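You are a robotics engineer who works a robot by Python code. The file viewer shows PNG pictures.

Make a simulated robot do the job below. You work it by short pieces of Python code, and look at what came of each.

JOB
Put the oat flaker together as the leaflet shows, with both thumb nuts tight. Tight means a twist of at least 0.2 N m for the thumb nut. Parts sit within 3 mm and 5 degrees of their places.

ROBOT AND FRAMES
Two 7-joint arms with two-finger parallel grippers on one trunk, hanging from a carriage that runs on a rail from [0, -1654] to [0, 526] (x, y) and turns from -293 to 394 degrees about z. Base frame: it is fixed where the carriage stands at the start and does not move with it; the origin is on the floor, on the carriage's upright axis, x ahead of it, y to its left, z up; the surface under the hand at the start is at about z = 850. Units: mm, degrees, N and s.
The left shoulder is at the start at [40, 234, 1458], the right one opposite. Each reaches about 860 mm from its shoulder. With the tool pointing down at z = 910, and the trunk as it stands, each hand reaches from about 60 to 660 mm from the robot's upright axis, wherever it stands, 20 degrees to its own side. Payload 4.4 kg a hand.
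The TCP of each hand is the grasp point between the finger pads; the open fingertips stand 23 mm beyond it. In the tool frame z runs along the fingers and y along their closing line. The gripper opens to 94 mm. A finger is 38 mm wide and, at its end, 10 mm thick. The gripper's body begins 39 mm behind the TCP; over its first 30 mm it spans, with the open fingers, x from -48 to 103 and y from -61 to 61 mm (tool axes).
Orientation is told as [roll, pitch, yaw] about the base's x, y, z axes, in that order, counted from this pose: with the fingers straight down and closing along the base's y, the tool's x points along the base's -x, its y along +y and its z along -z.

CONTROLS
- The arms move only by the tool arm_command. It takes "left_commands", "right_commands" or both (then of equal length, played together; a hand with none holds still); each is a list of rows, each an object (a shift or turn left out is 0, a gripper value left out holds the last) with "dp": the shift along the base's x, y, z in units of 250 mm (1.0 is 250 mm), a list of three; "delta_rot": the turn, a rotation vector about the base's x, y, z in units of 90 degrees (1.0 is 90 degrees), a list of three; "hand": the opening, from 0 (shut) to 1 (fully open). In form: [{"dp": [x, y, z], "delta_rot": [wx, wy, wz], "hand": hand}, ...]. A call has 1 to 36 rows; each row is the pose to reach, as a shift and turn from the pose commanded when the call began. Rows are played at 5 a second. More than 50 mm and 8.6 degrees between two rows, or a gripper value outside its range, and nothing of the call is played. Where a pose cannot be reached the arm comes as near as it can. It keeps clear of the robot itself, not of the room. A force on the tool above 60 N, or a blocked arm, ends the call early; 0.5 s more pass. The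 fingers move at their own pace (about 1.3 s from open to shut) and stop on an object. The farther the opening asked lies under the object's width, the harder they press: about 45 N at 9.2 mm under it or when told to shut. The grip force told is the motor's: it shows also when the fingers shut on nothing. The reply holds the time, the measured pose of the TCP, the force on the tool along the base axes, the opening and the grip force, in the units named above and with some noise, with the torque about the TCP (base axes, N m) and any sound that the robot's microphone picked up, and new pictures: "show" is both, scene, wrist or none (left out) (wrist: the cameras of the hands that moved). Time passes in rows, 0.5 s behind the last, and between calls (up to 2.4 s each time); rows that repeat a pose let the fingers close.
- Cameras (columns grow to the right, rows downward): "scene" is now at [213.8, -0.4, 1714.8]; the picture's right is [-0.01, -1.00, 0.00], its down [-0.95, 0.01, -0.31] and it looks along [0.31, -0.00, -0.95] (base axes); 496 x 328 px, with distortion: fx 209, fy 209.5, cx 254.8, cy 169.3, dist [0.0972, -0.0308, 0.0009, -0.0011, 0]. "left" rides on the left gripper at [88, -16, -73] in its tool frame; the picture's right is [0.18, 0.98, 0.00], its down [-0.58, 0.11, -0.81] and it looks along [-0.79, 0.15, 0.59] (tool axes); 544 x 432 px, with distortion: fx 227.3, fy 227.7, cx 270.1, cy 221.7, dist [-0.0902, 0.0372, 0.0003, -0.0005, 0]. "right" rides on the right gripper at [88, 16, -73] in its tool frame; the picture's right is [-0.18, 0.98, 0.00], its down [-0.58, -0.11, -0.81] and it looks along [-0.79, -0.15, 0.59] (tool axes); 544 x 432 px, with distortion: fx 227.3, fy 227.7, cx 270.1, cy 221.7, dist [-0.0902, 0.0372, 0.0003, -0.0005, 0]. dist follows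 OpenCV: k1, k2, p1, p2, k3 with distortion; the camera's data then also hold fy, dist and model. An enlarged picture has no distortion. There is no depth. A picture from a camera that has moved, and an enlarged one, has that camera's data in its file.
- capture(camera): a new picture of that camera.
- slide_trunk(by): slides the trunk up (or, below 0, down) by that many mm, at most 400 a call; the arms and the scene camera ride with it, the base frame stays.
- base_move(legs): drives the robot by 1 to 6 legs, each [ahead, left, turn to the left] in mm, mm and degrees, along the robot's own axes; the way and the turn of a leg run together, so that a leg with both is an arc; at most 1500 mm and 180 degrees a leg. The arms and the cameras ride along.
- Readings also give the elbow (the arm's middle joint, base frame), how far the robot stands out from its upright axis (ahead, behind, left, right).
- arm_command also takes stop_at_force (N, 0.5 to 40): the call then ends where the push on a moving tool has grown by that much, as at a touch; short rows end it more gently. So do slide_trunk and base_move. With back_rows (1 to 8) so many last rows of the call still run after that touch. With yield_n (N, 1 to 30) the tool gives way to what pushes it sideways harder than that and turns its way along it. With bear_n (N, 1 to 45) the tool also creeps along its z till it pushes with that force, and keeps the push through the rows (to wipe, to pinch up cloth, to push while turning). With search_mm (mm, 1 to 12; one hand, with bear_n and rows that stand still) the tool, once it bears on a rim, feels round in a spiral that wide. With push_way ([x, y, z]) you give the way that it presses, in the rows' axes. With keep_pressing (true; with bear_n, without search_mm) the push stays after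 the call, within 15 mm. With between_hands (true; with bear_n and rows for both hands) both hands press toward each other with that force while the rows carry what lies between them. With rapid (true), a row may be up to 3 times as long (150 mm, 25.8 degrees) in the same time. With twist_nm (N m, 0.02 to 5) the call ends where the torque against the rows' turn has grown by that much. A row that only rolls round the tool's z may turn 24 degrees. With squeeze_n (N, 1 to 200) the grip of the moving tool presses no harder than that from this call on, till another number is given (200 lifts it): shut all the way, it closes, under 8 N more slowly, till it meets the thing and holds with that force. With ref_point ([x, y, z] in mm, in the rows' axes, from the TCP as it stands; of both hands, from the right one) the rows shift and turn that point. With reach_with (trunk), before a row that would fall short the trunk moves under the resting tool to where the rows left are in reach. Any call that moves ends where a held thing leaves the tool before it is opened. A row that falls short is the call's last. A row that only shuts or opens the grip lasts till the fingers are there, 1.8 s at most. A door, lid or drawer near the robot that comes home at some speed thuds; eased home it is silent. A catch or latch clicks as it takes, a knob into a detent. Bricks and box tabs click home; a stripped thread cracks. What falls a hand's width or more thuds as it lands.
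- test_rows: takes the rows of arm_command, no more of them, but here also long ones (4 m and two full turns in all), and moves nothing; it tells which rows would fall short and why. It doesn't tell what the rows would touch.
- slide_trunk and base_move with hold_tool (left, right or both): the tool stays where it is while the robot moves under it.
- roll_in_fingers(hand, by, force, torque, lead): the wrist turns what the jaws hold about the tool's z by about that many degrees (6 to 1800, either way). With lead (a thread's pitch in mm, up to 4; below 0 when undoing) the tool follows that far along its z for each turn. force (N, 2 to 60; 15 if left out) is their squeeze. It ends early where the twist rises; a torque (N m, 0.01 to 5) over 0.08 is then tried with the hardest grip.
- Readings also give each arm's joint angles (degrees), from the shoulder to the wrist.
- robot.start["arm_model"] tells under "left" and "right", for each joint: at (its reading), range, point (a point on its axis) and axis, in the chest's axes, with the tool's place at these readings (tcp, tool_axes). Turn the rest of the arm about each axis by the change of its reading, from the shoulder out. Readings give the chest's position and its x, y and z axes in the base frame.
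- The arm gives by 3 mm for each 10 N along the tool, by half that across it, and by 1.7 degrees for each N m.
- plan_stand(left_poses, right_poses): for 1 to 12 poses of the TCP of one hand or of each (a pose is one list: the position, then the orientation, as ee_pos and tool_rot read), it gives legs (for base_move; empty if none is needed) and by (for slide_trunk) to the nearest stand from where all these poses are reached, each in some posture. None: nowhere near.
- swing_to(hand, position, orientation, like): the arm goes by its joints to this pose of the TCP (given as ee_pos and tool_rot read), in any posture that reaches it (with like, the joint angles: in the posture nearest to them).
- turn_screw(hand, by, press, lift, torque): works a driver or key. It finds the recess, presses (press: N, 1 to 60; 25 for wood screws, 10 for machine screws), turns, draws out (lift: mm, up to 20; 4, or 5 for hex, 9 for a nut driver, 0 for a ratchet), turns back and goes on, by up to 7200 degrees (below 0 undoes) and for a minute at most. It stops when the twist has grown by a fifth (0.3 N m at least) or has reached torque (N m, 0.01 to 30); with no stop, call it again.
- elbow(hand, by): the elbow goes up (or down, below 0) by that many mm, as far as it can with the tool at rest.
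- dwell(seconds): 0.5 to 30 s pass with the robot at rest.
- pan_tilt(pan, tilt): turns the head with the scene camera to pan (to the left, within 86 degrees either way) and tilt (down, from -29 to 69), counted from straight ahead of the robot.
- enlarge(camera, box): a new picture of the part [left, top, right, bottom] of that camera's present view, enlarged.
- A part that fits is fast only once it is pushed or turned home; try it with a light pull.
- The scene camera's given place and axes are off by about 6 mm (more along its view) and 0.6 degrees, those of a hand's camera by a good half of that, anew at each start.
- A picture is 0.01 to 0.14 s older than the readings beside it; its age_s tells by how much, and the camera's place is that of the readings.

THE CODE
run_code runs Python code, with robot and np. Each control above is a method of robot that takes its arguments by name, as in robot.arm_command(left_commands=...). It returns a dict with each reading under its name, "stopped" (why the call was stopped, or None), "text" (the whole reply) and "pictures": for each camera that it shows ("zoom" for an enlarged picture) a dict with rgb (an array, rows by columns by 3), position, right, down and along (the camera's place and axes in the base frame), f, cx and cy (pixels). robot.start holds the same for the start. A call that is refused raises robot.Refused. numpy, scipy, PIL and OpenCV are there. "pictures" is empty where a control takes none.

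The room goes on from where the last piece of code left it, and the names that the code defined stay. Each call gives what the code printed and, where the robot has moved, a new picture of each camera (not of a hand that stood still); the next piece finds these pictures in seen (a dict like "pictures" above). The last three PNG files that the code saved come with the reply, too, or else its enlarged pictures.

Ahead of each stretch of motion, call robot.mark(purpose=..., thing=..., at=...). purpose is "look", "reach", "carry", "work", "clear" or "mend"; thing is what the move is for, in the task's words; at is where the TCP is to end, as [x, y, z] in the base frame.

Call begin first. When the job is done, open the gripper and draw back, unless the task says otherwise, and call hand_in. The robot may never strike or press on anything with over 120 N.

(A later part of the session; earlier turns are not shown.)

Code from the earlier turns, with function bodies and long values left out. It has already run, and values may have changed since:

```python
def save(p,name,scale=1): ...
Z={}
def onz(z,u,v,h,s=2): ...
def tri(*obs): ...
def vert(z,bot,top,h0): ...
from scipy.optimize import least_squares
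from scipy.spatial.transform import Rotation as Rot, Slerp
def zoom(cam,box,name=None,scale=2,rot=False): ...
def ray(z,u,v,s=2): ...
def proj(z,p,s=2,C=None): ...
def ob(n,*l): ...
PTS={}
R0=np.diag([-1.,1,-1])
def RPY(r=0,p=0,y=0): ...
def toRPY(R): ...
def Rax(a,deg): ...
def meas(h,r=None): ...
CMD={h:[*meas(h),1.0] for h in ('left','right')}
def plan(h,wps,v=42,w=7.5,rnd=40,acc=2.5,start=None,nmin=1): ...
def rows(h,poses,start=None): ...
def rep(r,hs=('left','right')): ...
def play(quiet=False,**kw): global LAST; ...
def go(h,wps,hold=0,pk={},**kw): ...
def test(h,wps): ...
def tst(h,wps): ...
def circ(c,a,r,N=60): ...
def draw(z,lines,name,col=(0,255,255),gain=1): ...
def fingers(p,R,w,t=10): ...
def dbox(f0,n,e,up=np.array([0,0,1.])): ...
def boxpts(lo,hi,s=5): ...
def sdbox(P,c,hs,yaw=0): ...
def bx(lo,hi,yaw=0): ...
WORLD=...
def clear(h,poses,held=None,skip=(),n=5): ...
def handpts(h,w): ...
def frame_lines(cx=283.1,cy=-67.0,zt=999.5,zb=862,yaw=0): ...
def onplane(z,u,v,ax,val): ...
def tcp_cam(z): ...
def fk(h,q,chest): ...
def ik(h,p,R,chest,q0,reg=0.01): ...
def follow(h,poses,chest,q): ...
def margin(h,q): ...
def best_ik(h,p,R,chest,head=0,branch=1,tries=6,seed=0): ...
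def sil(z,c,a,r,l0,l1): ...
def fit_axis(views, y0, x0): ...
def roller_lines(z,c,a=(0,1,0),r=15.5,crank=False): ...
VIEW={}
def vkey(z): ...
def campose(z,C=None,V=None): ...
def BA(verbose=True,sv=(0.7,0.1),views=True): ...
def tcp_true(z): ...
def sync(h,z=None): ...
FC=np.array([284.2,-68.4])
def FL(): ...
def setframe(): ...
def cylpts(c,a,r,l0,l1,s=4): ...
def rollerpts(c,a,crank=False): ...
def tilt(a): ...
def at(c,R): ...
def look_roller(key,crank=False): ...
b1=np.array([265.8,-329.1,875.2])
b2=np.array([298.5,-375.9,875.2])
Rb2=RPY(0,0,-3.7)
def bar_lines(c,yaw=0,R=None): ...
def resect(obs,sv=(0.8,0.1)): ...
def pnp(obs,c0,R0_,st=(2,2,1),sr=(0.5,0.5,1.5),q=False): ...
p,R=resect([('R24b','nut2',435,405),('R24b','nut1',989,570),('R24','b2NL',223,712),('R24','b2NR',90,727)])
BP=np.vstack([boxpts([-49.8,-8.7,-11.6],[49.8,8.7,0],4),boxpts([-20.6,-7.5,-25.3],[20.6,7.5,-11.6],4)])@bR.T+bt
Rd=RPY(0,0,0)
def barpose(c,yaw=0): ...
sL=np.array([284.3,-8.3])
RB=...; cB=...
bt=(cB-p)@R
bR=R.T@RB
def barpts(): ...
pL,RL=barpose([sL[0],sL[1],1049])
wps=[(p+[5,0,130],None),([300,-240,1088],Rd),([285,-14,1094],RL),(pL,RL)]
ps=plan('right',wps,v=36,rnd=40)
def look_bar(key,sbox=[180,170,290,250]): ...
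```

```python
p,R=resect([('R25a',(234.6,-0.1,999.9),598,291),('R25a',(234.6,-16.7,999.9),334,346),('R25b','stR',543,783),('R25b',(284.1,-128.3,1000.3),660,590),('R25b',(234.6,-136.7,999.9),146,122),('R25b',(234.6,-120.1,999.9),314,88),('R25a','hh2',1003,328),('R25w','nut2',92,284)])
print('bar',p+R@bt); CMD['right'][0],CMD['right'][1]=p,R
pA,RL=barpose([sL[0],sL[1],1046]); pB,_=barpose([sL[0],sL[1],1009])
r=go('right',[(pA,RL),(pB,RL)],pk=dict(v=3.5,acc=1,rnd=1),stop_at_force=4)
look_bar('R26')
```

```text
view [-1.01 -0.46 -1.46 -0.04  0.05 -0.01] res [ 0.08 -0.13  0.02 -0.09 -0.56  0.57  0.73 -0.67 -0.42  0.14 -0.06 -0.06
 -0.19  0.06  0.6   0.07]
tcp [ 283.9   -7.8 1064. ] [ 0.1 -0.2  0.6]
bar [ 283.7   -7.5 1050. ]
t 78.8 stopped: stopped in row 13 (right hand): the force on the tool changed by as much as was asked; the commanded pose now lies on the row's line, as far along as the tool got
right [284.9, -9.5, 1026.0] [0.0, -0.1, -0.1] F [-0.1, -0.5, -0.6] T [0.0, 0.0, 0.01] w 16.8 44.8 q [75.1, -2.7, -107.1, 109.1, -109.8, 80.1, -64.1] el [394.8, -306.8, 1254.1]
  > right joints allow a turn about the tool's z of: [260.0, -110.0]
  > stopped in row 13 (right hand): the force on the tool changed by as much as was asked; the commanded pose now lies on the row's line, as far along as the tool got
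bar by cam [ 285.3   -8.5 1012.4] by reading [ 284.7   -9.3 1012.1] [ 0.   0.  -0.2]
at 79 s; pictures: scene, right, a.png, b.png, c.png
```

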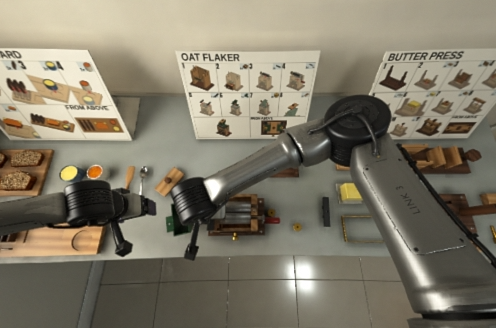

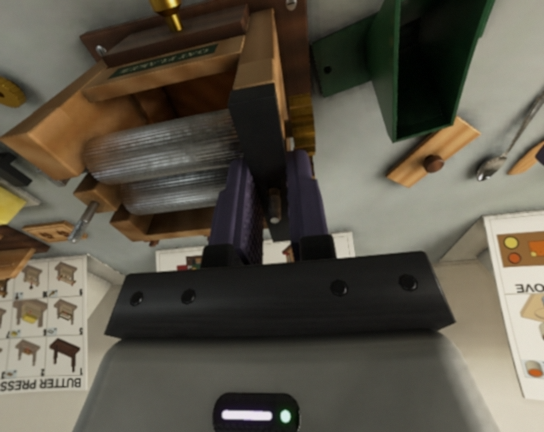

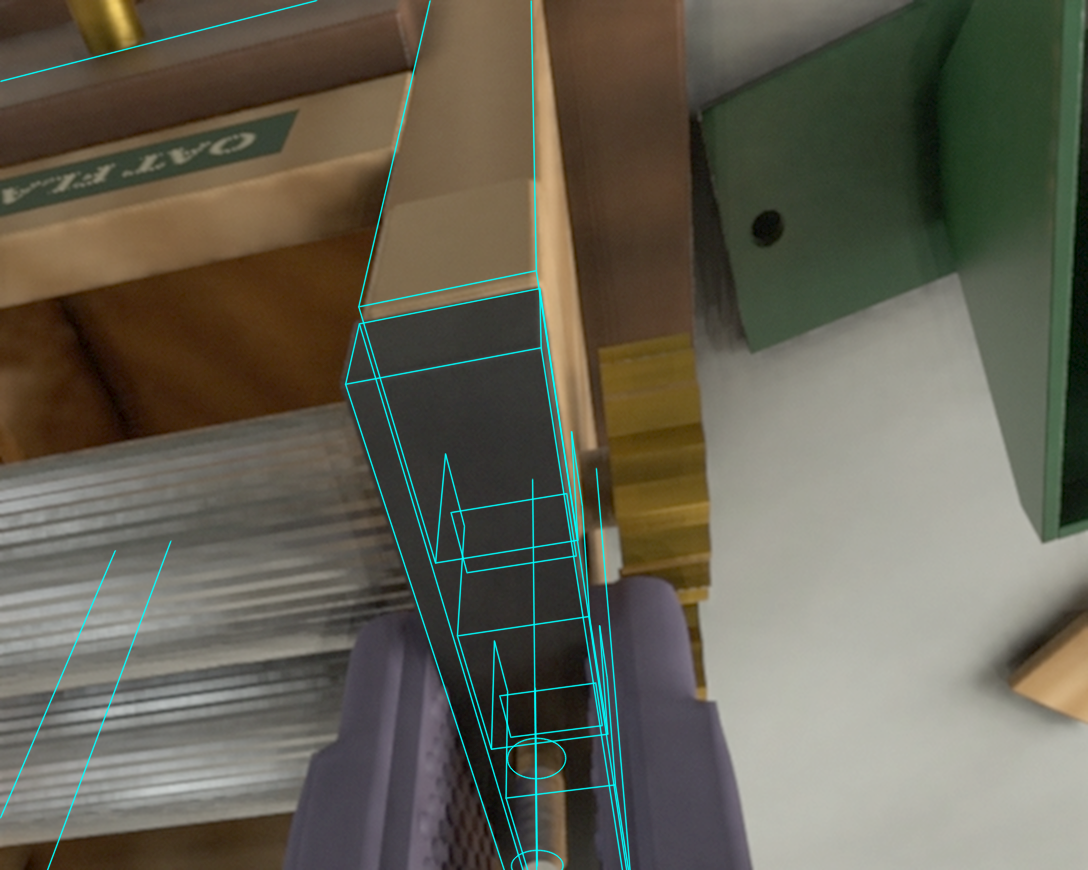

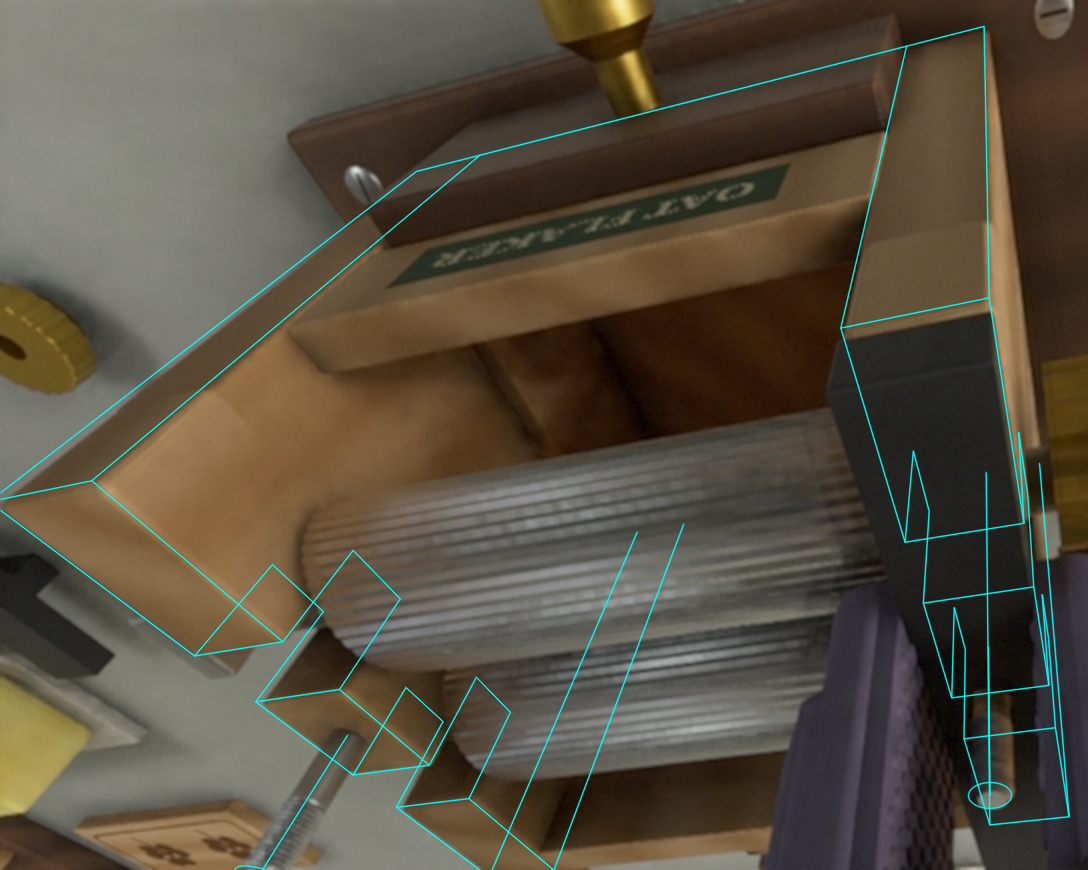

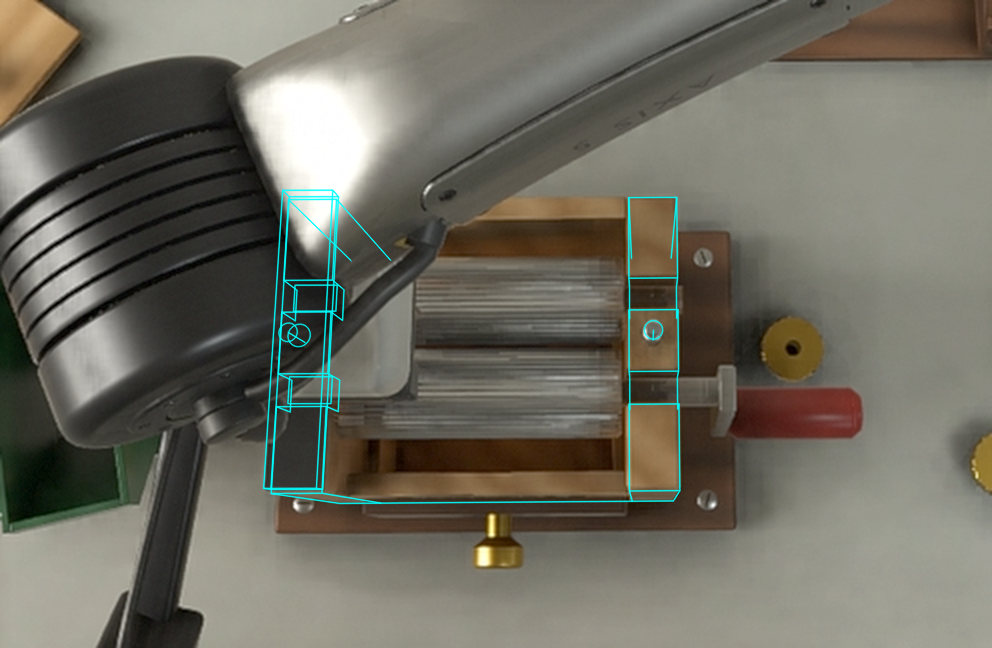

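```python
def clr(h,poses,held=None,skip=(),n=3):
    import io,contextlib,ast
    best={}
    for i,(p,R,g) in enumerate(poses):
        H=handpts(h,g*94 if held is None else held[1])
        if held is not None: H['held']=held[0]
        for a,P in H.items():
            W=p+P@R.T
            for b,B in list(WORLD.items())+[('leaflet',None)]:
                if b in skip: continue
                d=float(sdbox(W,*B).min()) if B is not None else float(np.min(-(W[:,0]-581)*0.866+(W[:,2]-850)*0.5))
                if d<best.get((a,b),(1e9,))[0]: best[(a,b)]=(round(d,1),i)
    s=sorted(best.items(),key=lambda kv:kv[1]); print(s[:n]); return s[0][1][0]
def okreach(h,ps):
    t=robot.test_rows(**{h+'_commands':rows(h,ps[:36])})['text']; print(t[:260]); return t.startswith('every')
WORLD['barL']=bx([234.2,-17,1000],[334.2,0.4,1012.2])
p0=CMD['right'][0].copy(); R1=CMD['right'][1]
rel=[(p0+[0,0,-0.5],R1,0.0),(p0+[0,0,-0.5],R1,32/94),(p0+[0,0,-0.5],R1,32/94)]
wps=[(p0+[0,0,56],R1,34),([310,-190,1080],Rd,34),(b2+[15,25,130],Rb2,34),(b2+[0,0,48],Rb2,34)]
ps=plan('right',wps,v=38,rnd=35,start=list(rel[-1])); print(len(ps))
if clr('right',ps[2:])>8 and okreach('right',rel+ps):
    robot.mark(purpose='clear',thing='first bar',at=ps[2][0].tolist())
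    r=play(right=rel+ps[:3],quiet=True)
    robot.mark(purpose='reach',thing='second bar',at=(b2+[0,0,14]).tolist())
    r=play(right=ps[3:]+[ps[-1]]*2)
    Z['R27']=zoom('right',[150,20,450,260]); print(tcp_true(Z['R27'])[0]); draw(Z['R27'],bar_lines(b2,-3.7)+[PTS['nut2']],'a.png',gain=1.4)
    Z['F8']=zoom('scene',[196,182,292,246]); draw(Z['F8'],[],'b.png',gain=1.3)
    Z['R27b']=zoom('right',[400,90,544,260]); draw(Z['R27b'],[PTS['nut1']],'c.png',gain=1.4)
```

```text
16
[(('fingers', 'studR'), (27.2, 2)), (('fingers', 'studL'), (27.3, 0)), (('fingers', 'crank'), (44.4, 7))]
every row is in reach
t 84.7 stopped: None
right [299.6, -374.7, 922.9] [-0.1, 0.0, -3.6] F [0.2, 0.0, -0.1] T [-0.02, 0.0, 0.04] w 33.7 0.1 q [69.5, 54.7, -122.3, 125.6, -132.9, 61.0, -90.4] el [256.5, -646.7, 1262.7]
  > left_mean force: [-0.11, 0.04, 0.03]
  > right_mean force: [0.42, 0.02, 0.12]
  > right joints allow a turn about the tool's z of: [330.0, -90.0]
[ 299.4 -374.1  923. ]
at 85 s; pictures: scene, right, a.png, b.png, c.png
```

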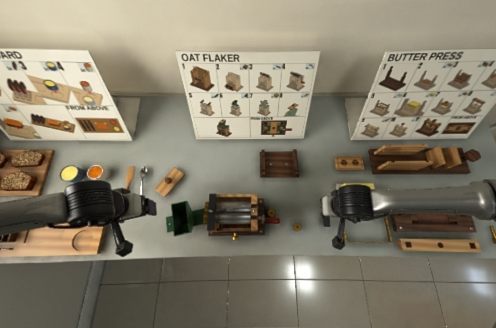

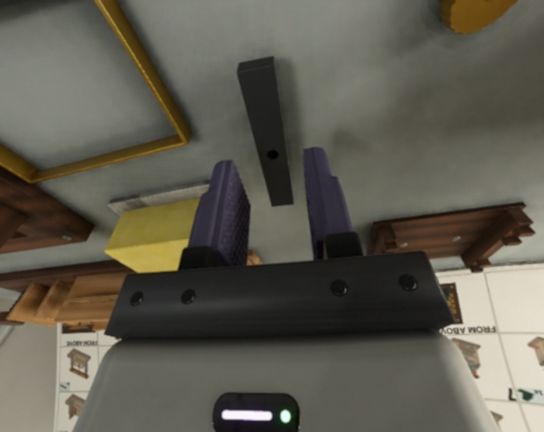

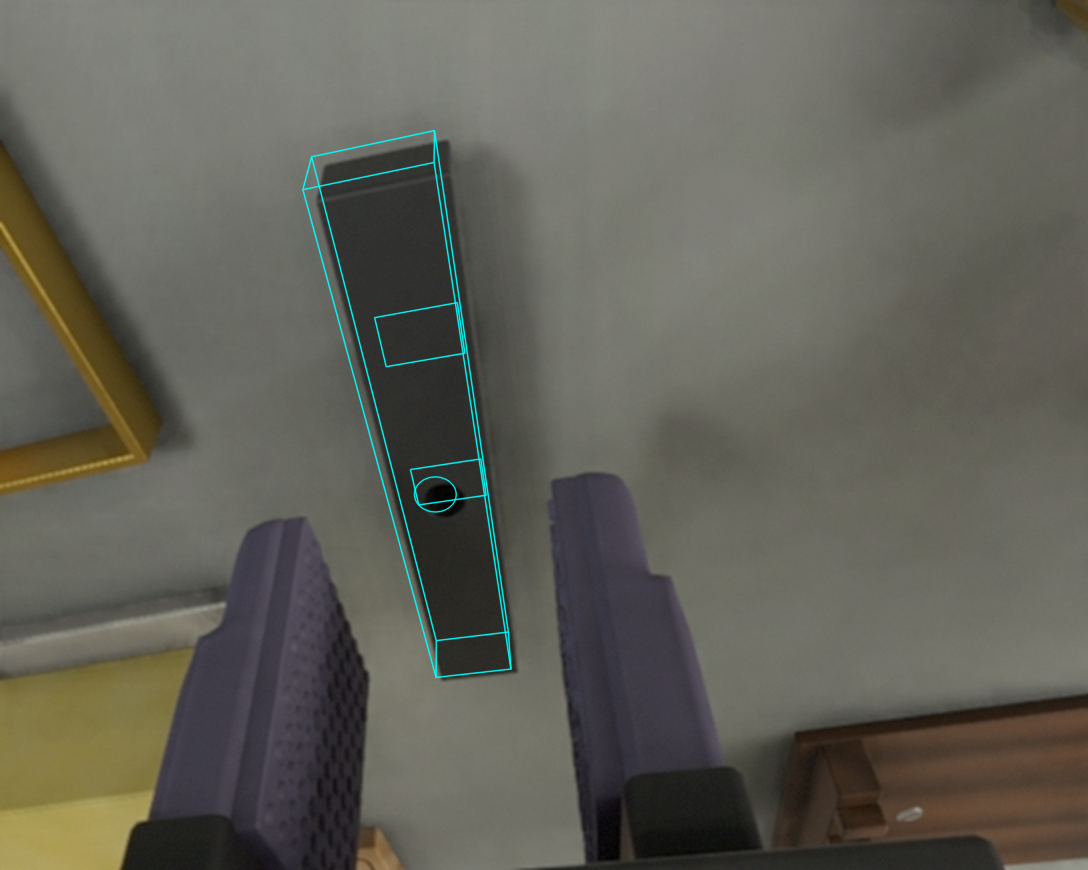

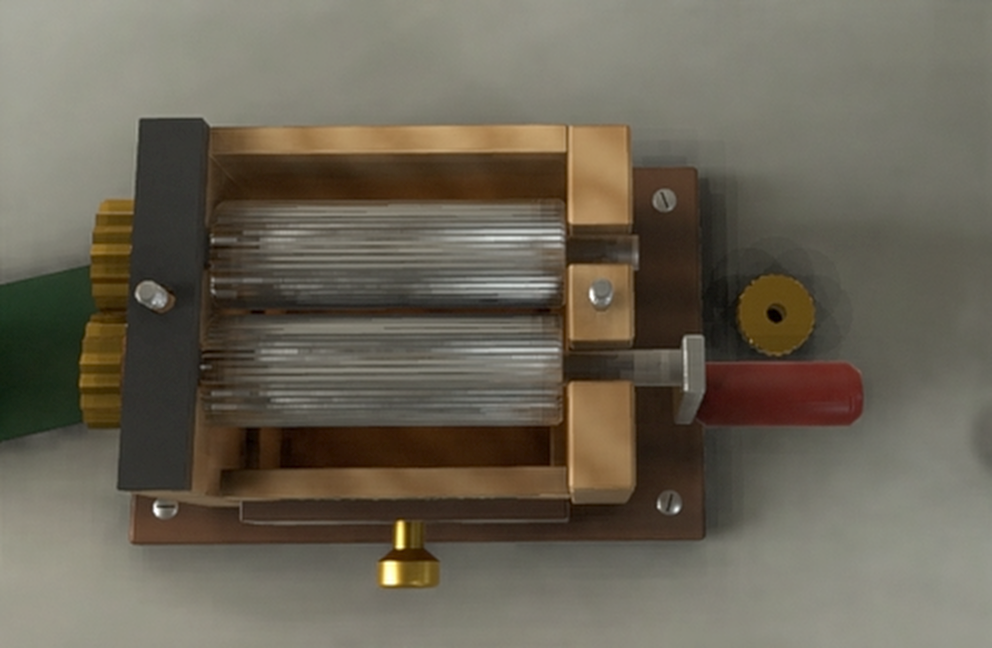

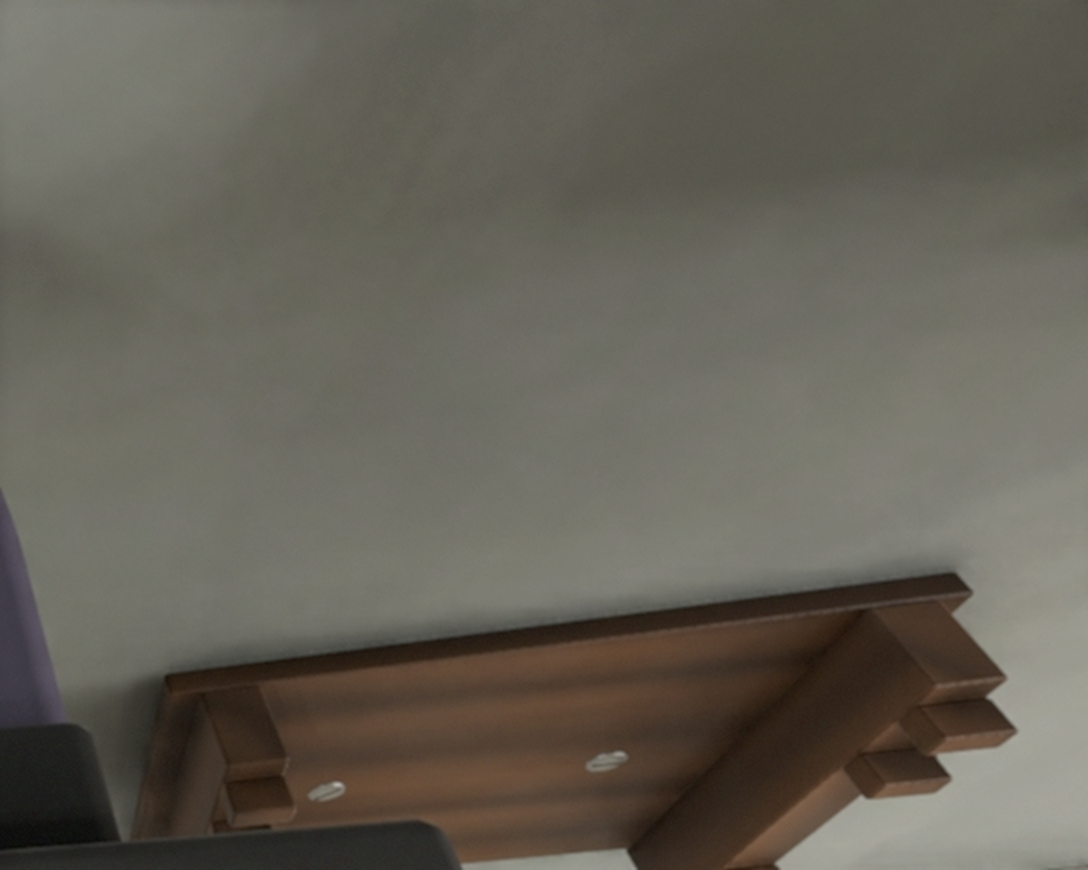

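```python
ob('b2h',('R27',444,499)); ob('b2NL',('R27',450,175)); ob('b2NR',('R27',317,201)); ob('b2FL',('R27',517,672)); ob('b2FR',('R27',442,680)); ob('cs2',('R27b',327,791)); ob('cs1',('R27b',606,761))
BA(['b2','st','nut','hh','fTL','fB'],views=False)
p,R=tcp_true(Z['R27']); print(p,toRPY(R),VIEW[vkey(Z['R27'])])
b2=PTS['b2h'].copy(); e=PTS['b2FL']+PTS['b2FR']-PTS['b2NL']-PTS['b2NR']; y2=np.degrees(np.arctan2(e[1],e[0])); print(b2,y2)
Rb2=RPY(0,0,y2); CMD['right'][0],CMD['right'][1]=p,R
pg=b2+[0,0,14.3]
ps=plan('right',[(pg,Rb2,30)],v=14,acc=1.5)
r=play(right=ps+[ps[-1]]+[(pg,Rb2,0.0)]*2,squeeze_n=30)
Z['R28']=zoom('right',[170,60,380,260]); print(tcp_true(Z['R28'])[0]); draw(Z['R28'],[],'a.png',gain=1.8)
```

```text
fTL [334.7   0.5 998.4] +- [0.6 0.4 2.3] [0.1 0.2 0.3]
fBR [ 235.2 -136.9  997.4] +- [0.5 0.5 2.3] [0.3 0.3 1.2]
fBL [ 234.4    0.1 1000.6] +- [0.5 0.4 2.2] [0.1 0.1 0. ]
hh2 [289.5  43.8 854.7] +- [0.4 0.3 0.6] [0.1 0.1 0.3 0.2 0.3 0.2 0.4 0. ]
fTLi [ 334.3  -17.1 1000.2] +- [0.5 0.3 0.6] [0.1 0.1 0.1 0.4 0.2]
fTLb [334.3   0.3 864.3] +- [0.5 0.4 0.5] [0.1 0.2 0.2]
stL [ 284.8   -8.1 1030.8] +- [0.5 0.4 0.7] [0.1 0.1 0.1 0.2 0.1]
nut1 [ 295.9 -188.1  866.8] +- [0.4 0.3 0.5] [0.1 0.3 0.2 0.2 0.1 0.2 0.2 0.1]
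nut2 [ 248.1 -274.1  866.8] +- [0.4 0.3 0.5] [0.1 0.2 0.2 0.1 0.1 0.2 0.  0.2]
b2h [ 298.8 -375.4  875.7] +- [0.4 0.4 0.5] [0.1 0.6 0.2 0.3 0.1 0.2]
b2FL [ 349.3 -370.   875.4] +- [0.5 0.4 0.6] [0.1 0.4 0.2 0. ]
hh1 [263.8 160.9 854.9] +- [0.5 0.4 0.8] [0.1 0.1 0.1 0. ]
b2NL [ 250.  -363.1  875.6] +- [0.5 0.4 0.6] [0.3 0.9 0.6 0.1 0.  0.2]
b2NR [ 249.1 -380.9  875. ] +- [0.5 0.4 0.6] [0.8 0.4 0.3 0.1 0.1 0.1]
b2FR [ 347.9 -387.4  875.4] +- [0.5 0.5 0.8] [0. 0. 0.]
stR [ 284.8 -128.  1028.7] +- [0.5 0.4 0.7] [0.5 0.2 0.1 0.1]
tool [[-0.3, -0.1], [0.2, -0.0], [-0.4, -0.2], [0.1, -0.1], [0.3, -0.0], [0.5, -0.0], [0.2, -0.0], [-0.6, 0.6]] pad 1.23
scene [ 1.82  0.76 12.71 -0.54  0.41 -0.07] +- [1.16 1.45 0.9  0.11 0.09 0.06]
left [-3.59  1.57  0.45  0.04 -0.34  0.1 ] +- [0.27 0.31 0.51 0.09 0.08 0.07]
right [-1.45 -2.37  2.5  -0.1   0.18 -0.28] +- [0.3  0.32 0.48 0.1  0.08 0.07]
[ 298.5 -374.9  923.1] [-0.1  0.  -3.4] [-0.9 -0.3 -0.6  0.  -0.  -0. ]
[ 298.8 -375.4  875.7] -3.855760286603184
t 86.8 stopped: None
right [298.8, -374.7, 889.8] [-0.1, 0.1, -4.1] F [0.0, -0.4, 0.2] T [-0.02, 0.03, -0.04] w 17.0 26.5 q [65.7, 52.5, -122.2, 120.6, -135.4, 58.2, -89.7] el [261.1, -636.3, 1242.5]
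  > left_mean force: [0.2, -0.15, 0.03]
  > right_mean force: [0.0, 0.26, 0.1]
  > right joints allow a turn about the tool's z of: [330.0, -100.0]
[ 298.  -374.9  890. ]
at 87 s; pictures: scene, right, a.png
```

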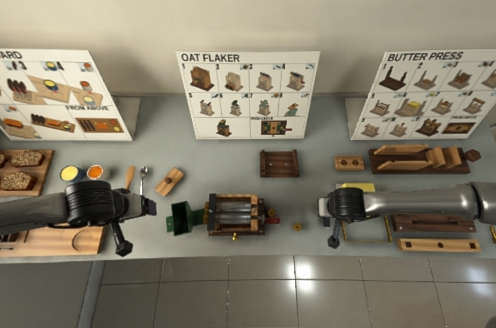

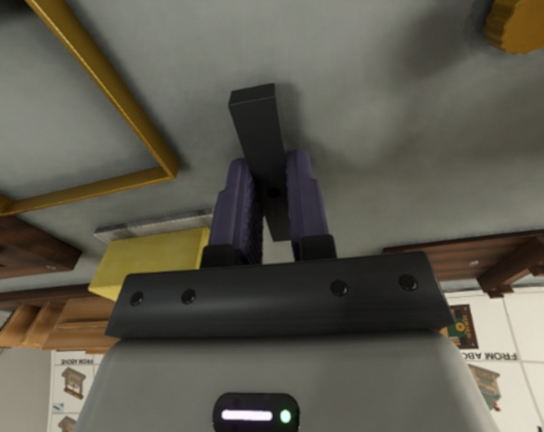

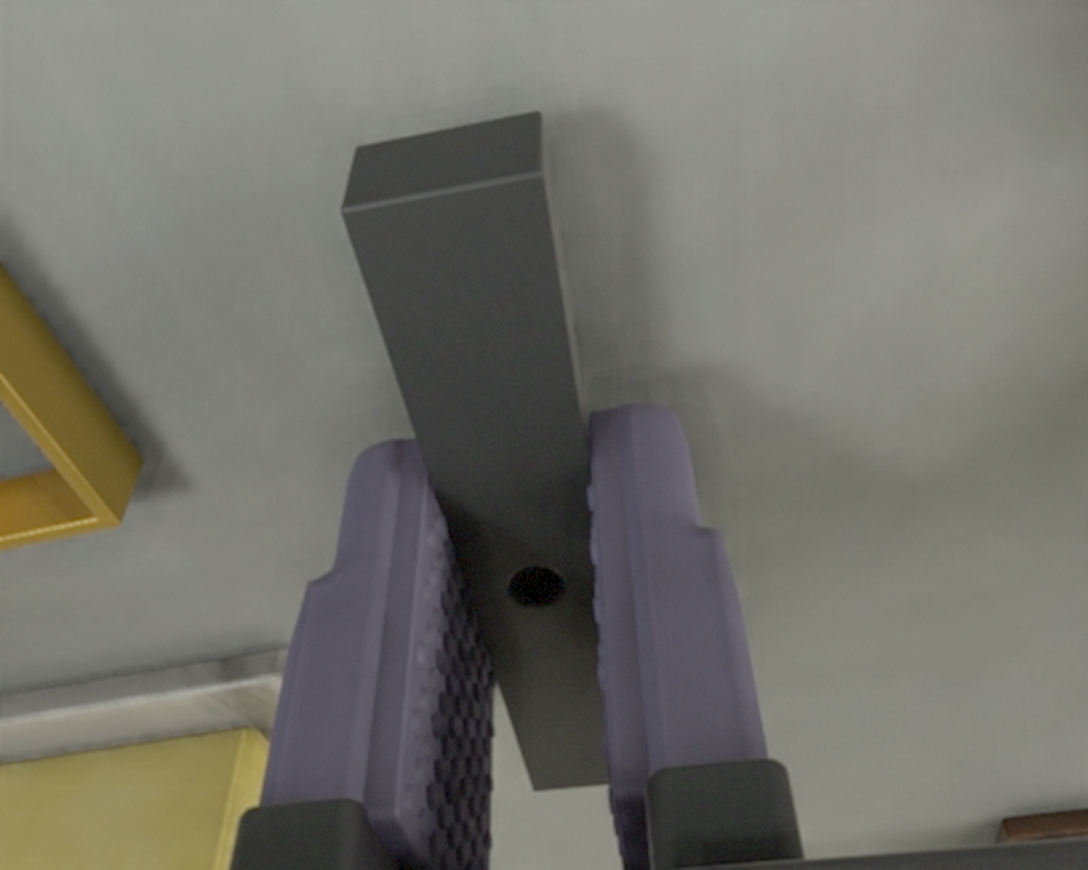

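```python
FC[:]=[284.7,-68.1]; ZT=1000.2; setframe(); sL=np.array([284.8,-8.1]); sR=np.array([284.7,-128.1])
p,R=tcp_true(Z['R28'])
cB,RB=pnp([('R28',(-49.8,8.7,0),544,174),('R28',(-49.8,-8.7,0),341,210),('R28',(-49.8,8.7,-11.6),541,111),('R28',(-49.8,-8.7,-11.6),356,147),('R28',(0,0,0),537,586),('R28',(49.8,-8.7,0),533,790)],p+[0,0,-14.2],Rax('z',y2),sr=(0.2,0.1,1.5))
bt=(cB-p)@R; bR=R.T@RB; print(bt); sync('right',Z['R28'])
pL,RL=barpose([sR[0],sR[1],1049])
wps=[(p+[12,10,125],None),([315,-250,1080],Rd),([286,-134,1094],RL),(pL,RL)]
ps=plan('right',wps,v=36,rnd=40)
if clr('right',ps[2:],(barpts(),17))>5 and okreach('right',ps):
    robot.mark(purpose='carry',thing='second bar',at=[284.7,-128.1,1026])
    r=play(right=ps+[ps[-1]]*2,squeeze_n=200)
    Z['R29a']=zoom('right',[215,20,315,120]); draw(Z['R29a'],[],'a.png',gain=1.5)
    Z['R29b']=zoom('right',[330,40,500,190]); draw(Z['R29b'],FL(),'b.png',gain=1.5)
    p,R=tcp_true(Z['R29a']); Z['R29s']=zoom('scene',[200,170,310,250]); draw(Z['R29s'],bar_lines(p+R@bt,R=R@bR)+FL(),'c.png',gain=1.4); print(p+R@bt)
```

```text
pnp [-0.06  0.14 -0.18  0.02  0.08 -0.35] res [-1.6 -1.   1.4 -0.8 -0.6  0.6  1.   0.2 -0.6  0.4  0.4  1.1]
[ 0.1  0.1 14.4]
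[(('held', 'studR'), (6.7, 11)), (('fingers', 'studR'), (11.0, 11)), (('held', 'wallR'), (23.5, 11))]
every row is in reach
t 90.1 stopped: None
right [286.2, -127.9, 1063.0] [0.0, -0.2, -0.1] F [0.9, -0.8, 0.7] T [0.0, 0.0, -0.01] w 16.5 45.4 q [80.2, 15.4, -107.4, 128.8, -110.3, 80.9, -63.4] el [403.2, -429.3, 1286.2]
  > left_mean force: [0.15, -0.21, 0.29]
  > right_mean force: [0.06, -0.28, -0.47]
  > right joints allow a turn about the tool's z of: [250.0, -120.0]
[ 285.9 -127.7 1047.6]
at 90 s; pictures: scene, right, a.png, b.png, c.png
```

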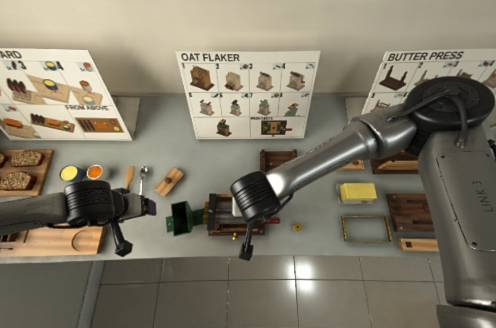

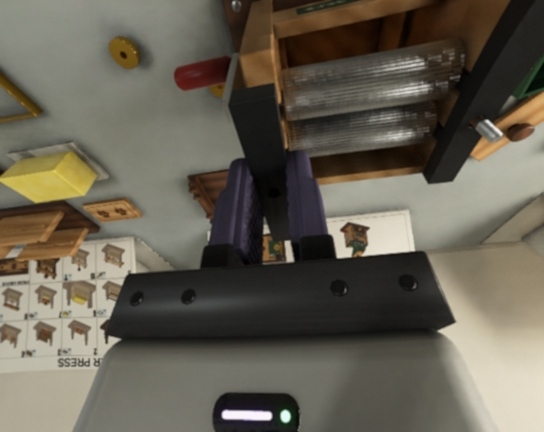

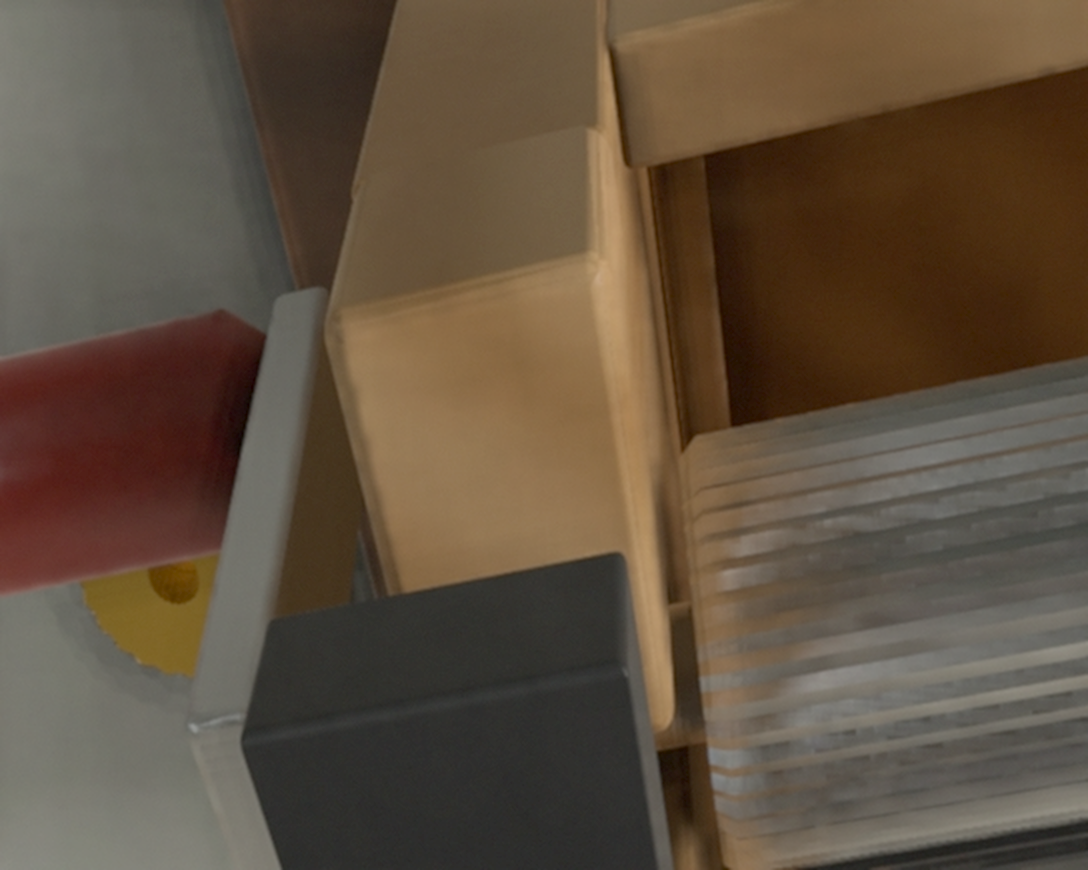

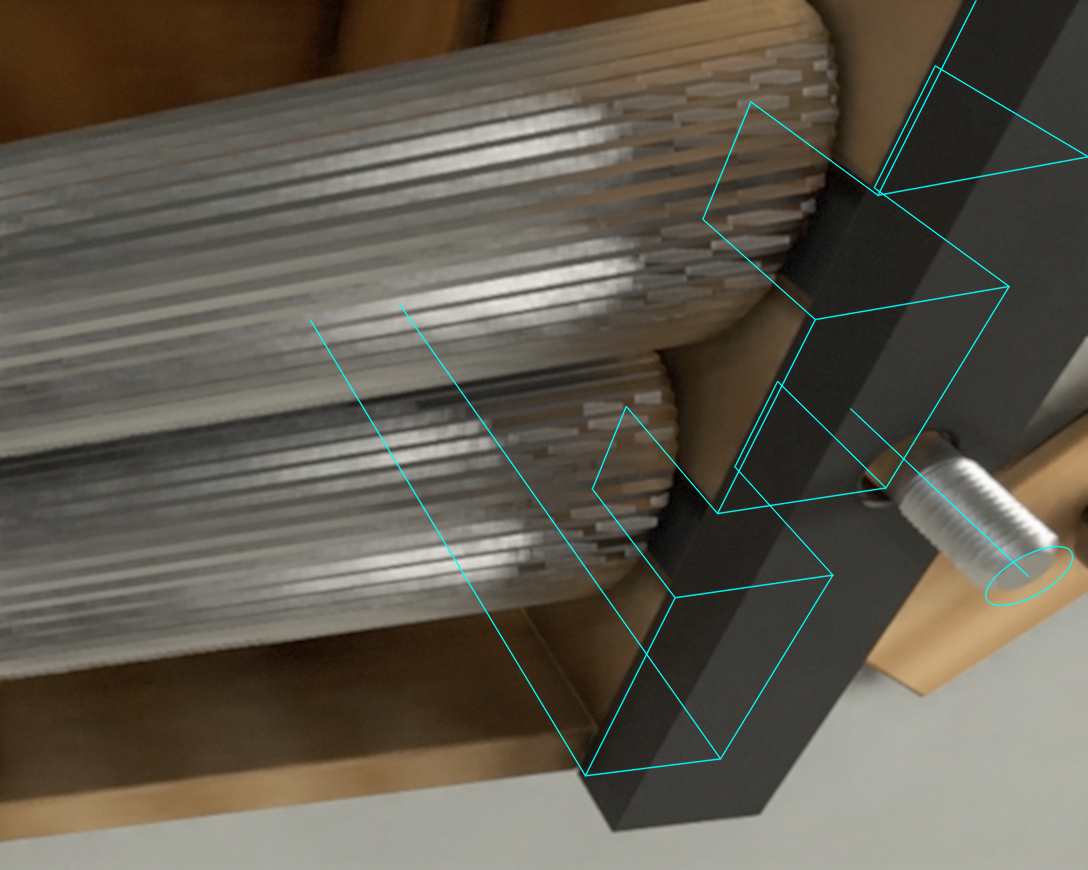

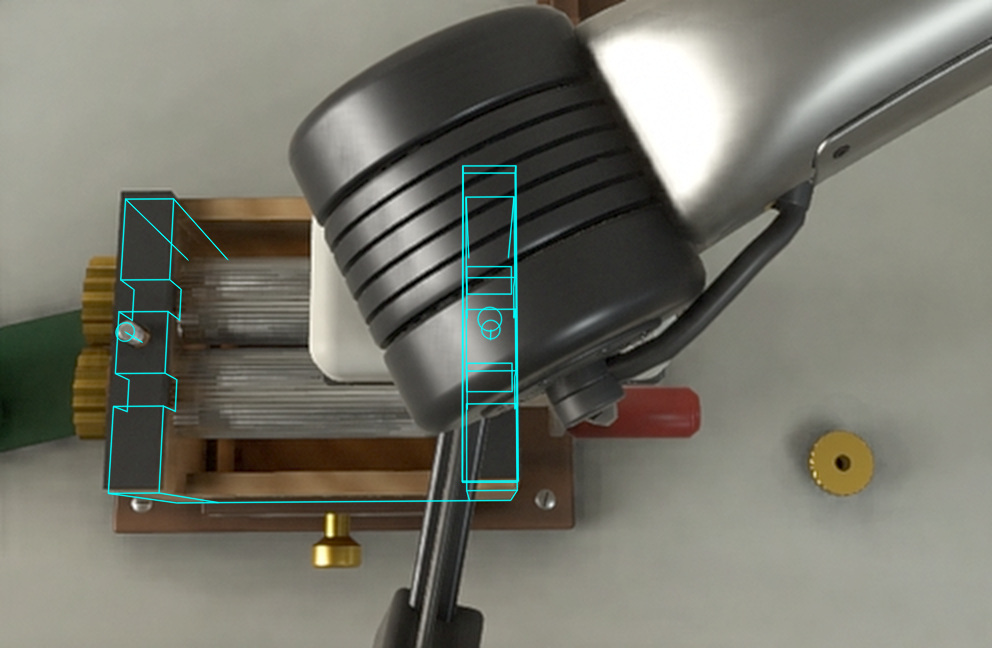

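```python
p,R=resect([('R29a',(235.1,-119.8,999.8),601,265),('R29a',(235.1,-136.4,999.8),336,319),('R29b',(284.8,-8.1,1030.2),1023,568),('R29a','nut1',174,579),('R29b',(334.6,-16.8,1011.9),613,831),('R29b',(334.6,0.6,1011.9),761,813)])
print('bar',p+R@bt); CMD['right'][0],CMD['right'][1]=p,R
pA,RL=barpose([sR[0],sR[1],1045.5]); pB,_=barpose([sR[0],sR[1],1009])
r=go('right',[(pA,RL),(pB,RL)],pk=dict(v=3.5,acc=1,rnd=1),stop_at_force=4)
Z['R30']=zoom('right',[150,20,400,220]); p,R=tcp_true(Z['R30']); print(p+R@bt); draw(Z['R30'],[],'a.png',gain=1.6)
```

```text
view [-0.4   0.77 -0.52  0.01  0.05  0.  ] res [-0.07 -0.15 -0.34  0.25 -0.08  0.21  0.1  -0.09  0.47 -0.1  -0.03  0.01]
tcp [ 285.9 -128.2 1062.9] [ 0.1 -0.2  0.1]
bar [ 285.9 -128.  1048.5]
t 93.4 stopped: stopped in row 13 (right hand): the force on the tool changed by as much as was asked; the commanded pose now lies on the row's line, as far along as the tool got
right [284.6, -129.2, 1025.2] [0.0, 0.0, 0.3] F [-0.7, 0.1, 1.2] T [0.03, 0.06, -0.01] w 16.5 45.4 q [76.8, 15.2, -110.8, 126.1, -115.1, 78.9, -64.6] el [398.2, -425.3, 1263.0]
  > right joints allow a turn about the tool's z of: [260.0, -130.0]
  > stopped in row 13 (right hand): the force on the tool changed by as much as was asked; the commanded pose now lies on the row's line, as far along as the tool got
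[ 285.8 -128.3 1011.1]
at 93 s; pictures: scene, right, a.png
```

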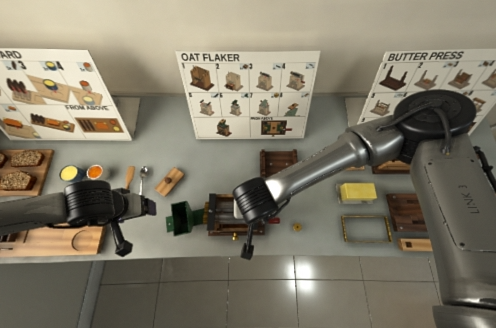

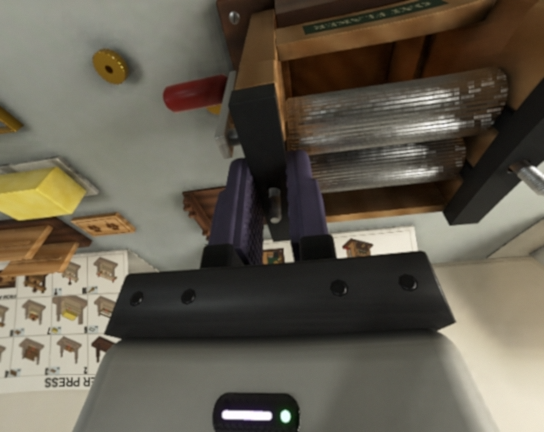

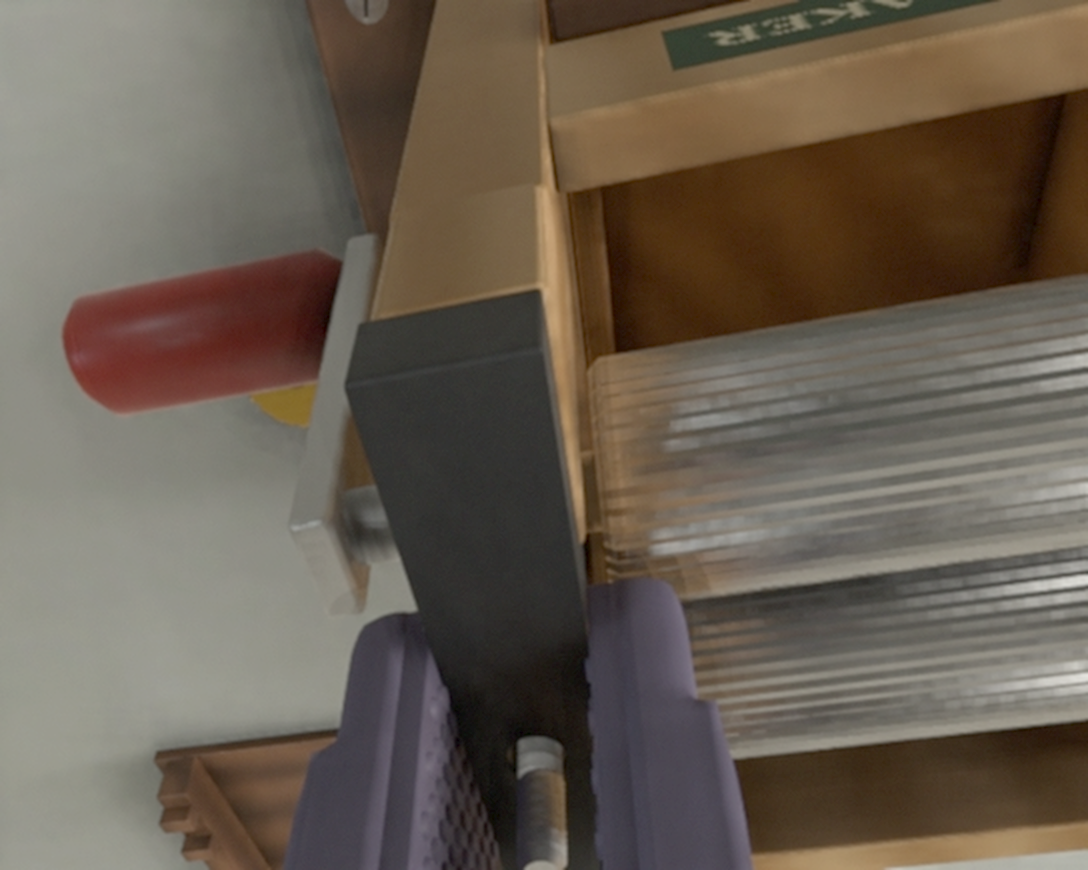

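```python
# crank geometry from the scene and hand pictures
print('crank top near-outer corner',tri((Z['F8'],705,364),(Z['R29a'],192,729)))
print('handle end',tri((Z['F8'],862,393),(Z['R30'],75,345)))
hc=np.array([263.5,0,912.])
def crank_lines(ang,L=70):
    a=np.array([268.7,0,981.]); d=np.array([-np.sin(np.radians(ang)),0,-np.cos(np.radians(ang))]); n_=np.array([d[2],0,-d[0]]); Ls=[]
    for y in (-153.1,-159.1): Ls.append([a+d*s+n_*t+[0,y,0] for s,t in ((-8,-8),(-8,8),(L+8,8),(L+8,-8),(-8,-8))])
    h=a+d*L
    for y in (-159.1,-209): Ls.append(circ(h+[0,y,0],[0,1,0],9.5))
    return Ls,h
Ls,h=crank_lines(4); print(h)
draw(Z['F8'],Ls,'a.png',gain=1.3); draw(Z['R30'],Ls,'b.png',gain=1.4)
nt=PTS['nut2']; draw(Z['L9a'],[circ(nt,[0,0,1],13),circ(nt-[0,0,10],[0,0,1],13),circ(nt-[0,0,16.5],[0,0,1],7)],'c.png',gain=1.6)
```

```text
crank top near-outer corner (array([ 269.1, -159.5,  974. ]), [1.8, 1.8])
handle end (array([ 265.4, -210.6,  913.1]), [0.6, 0.6])
[263.8   0.  911.2]
at 93 s; pictures: a.png, b.png, c.png
```

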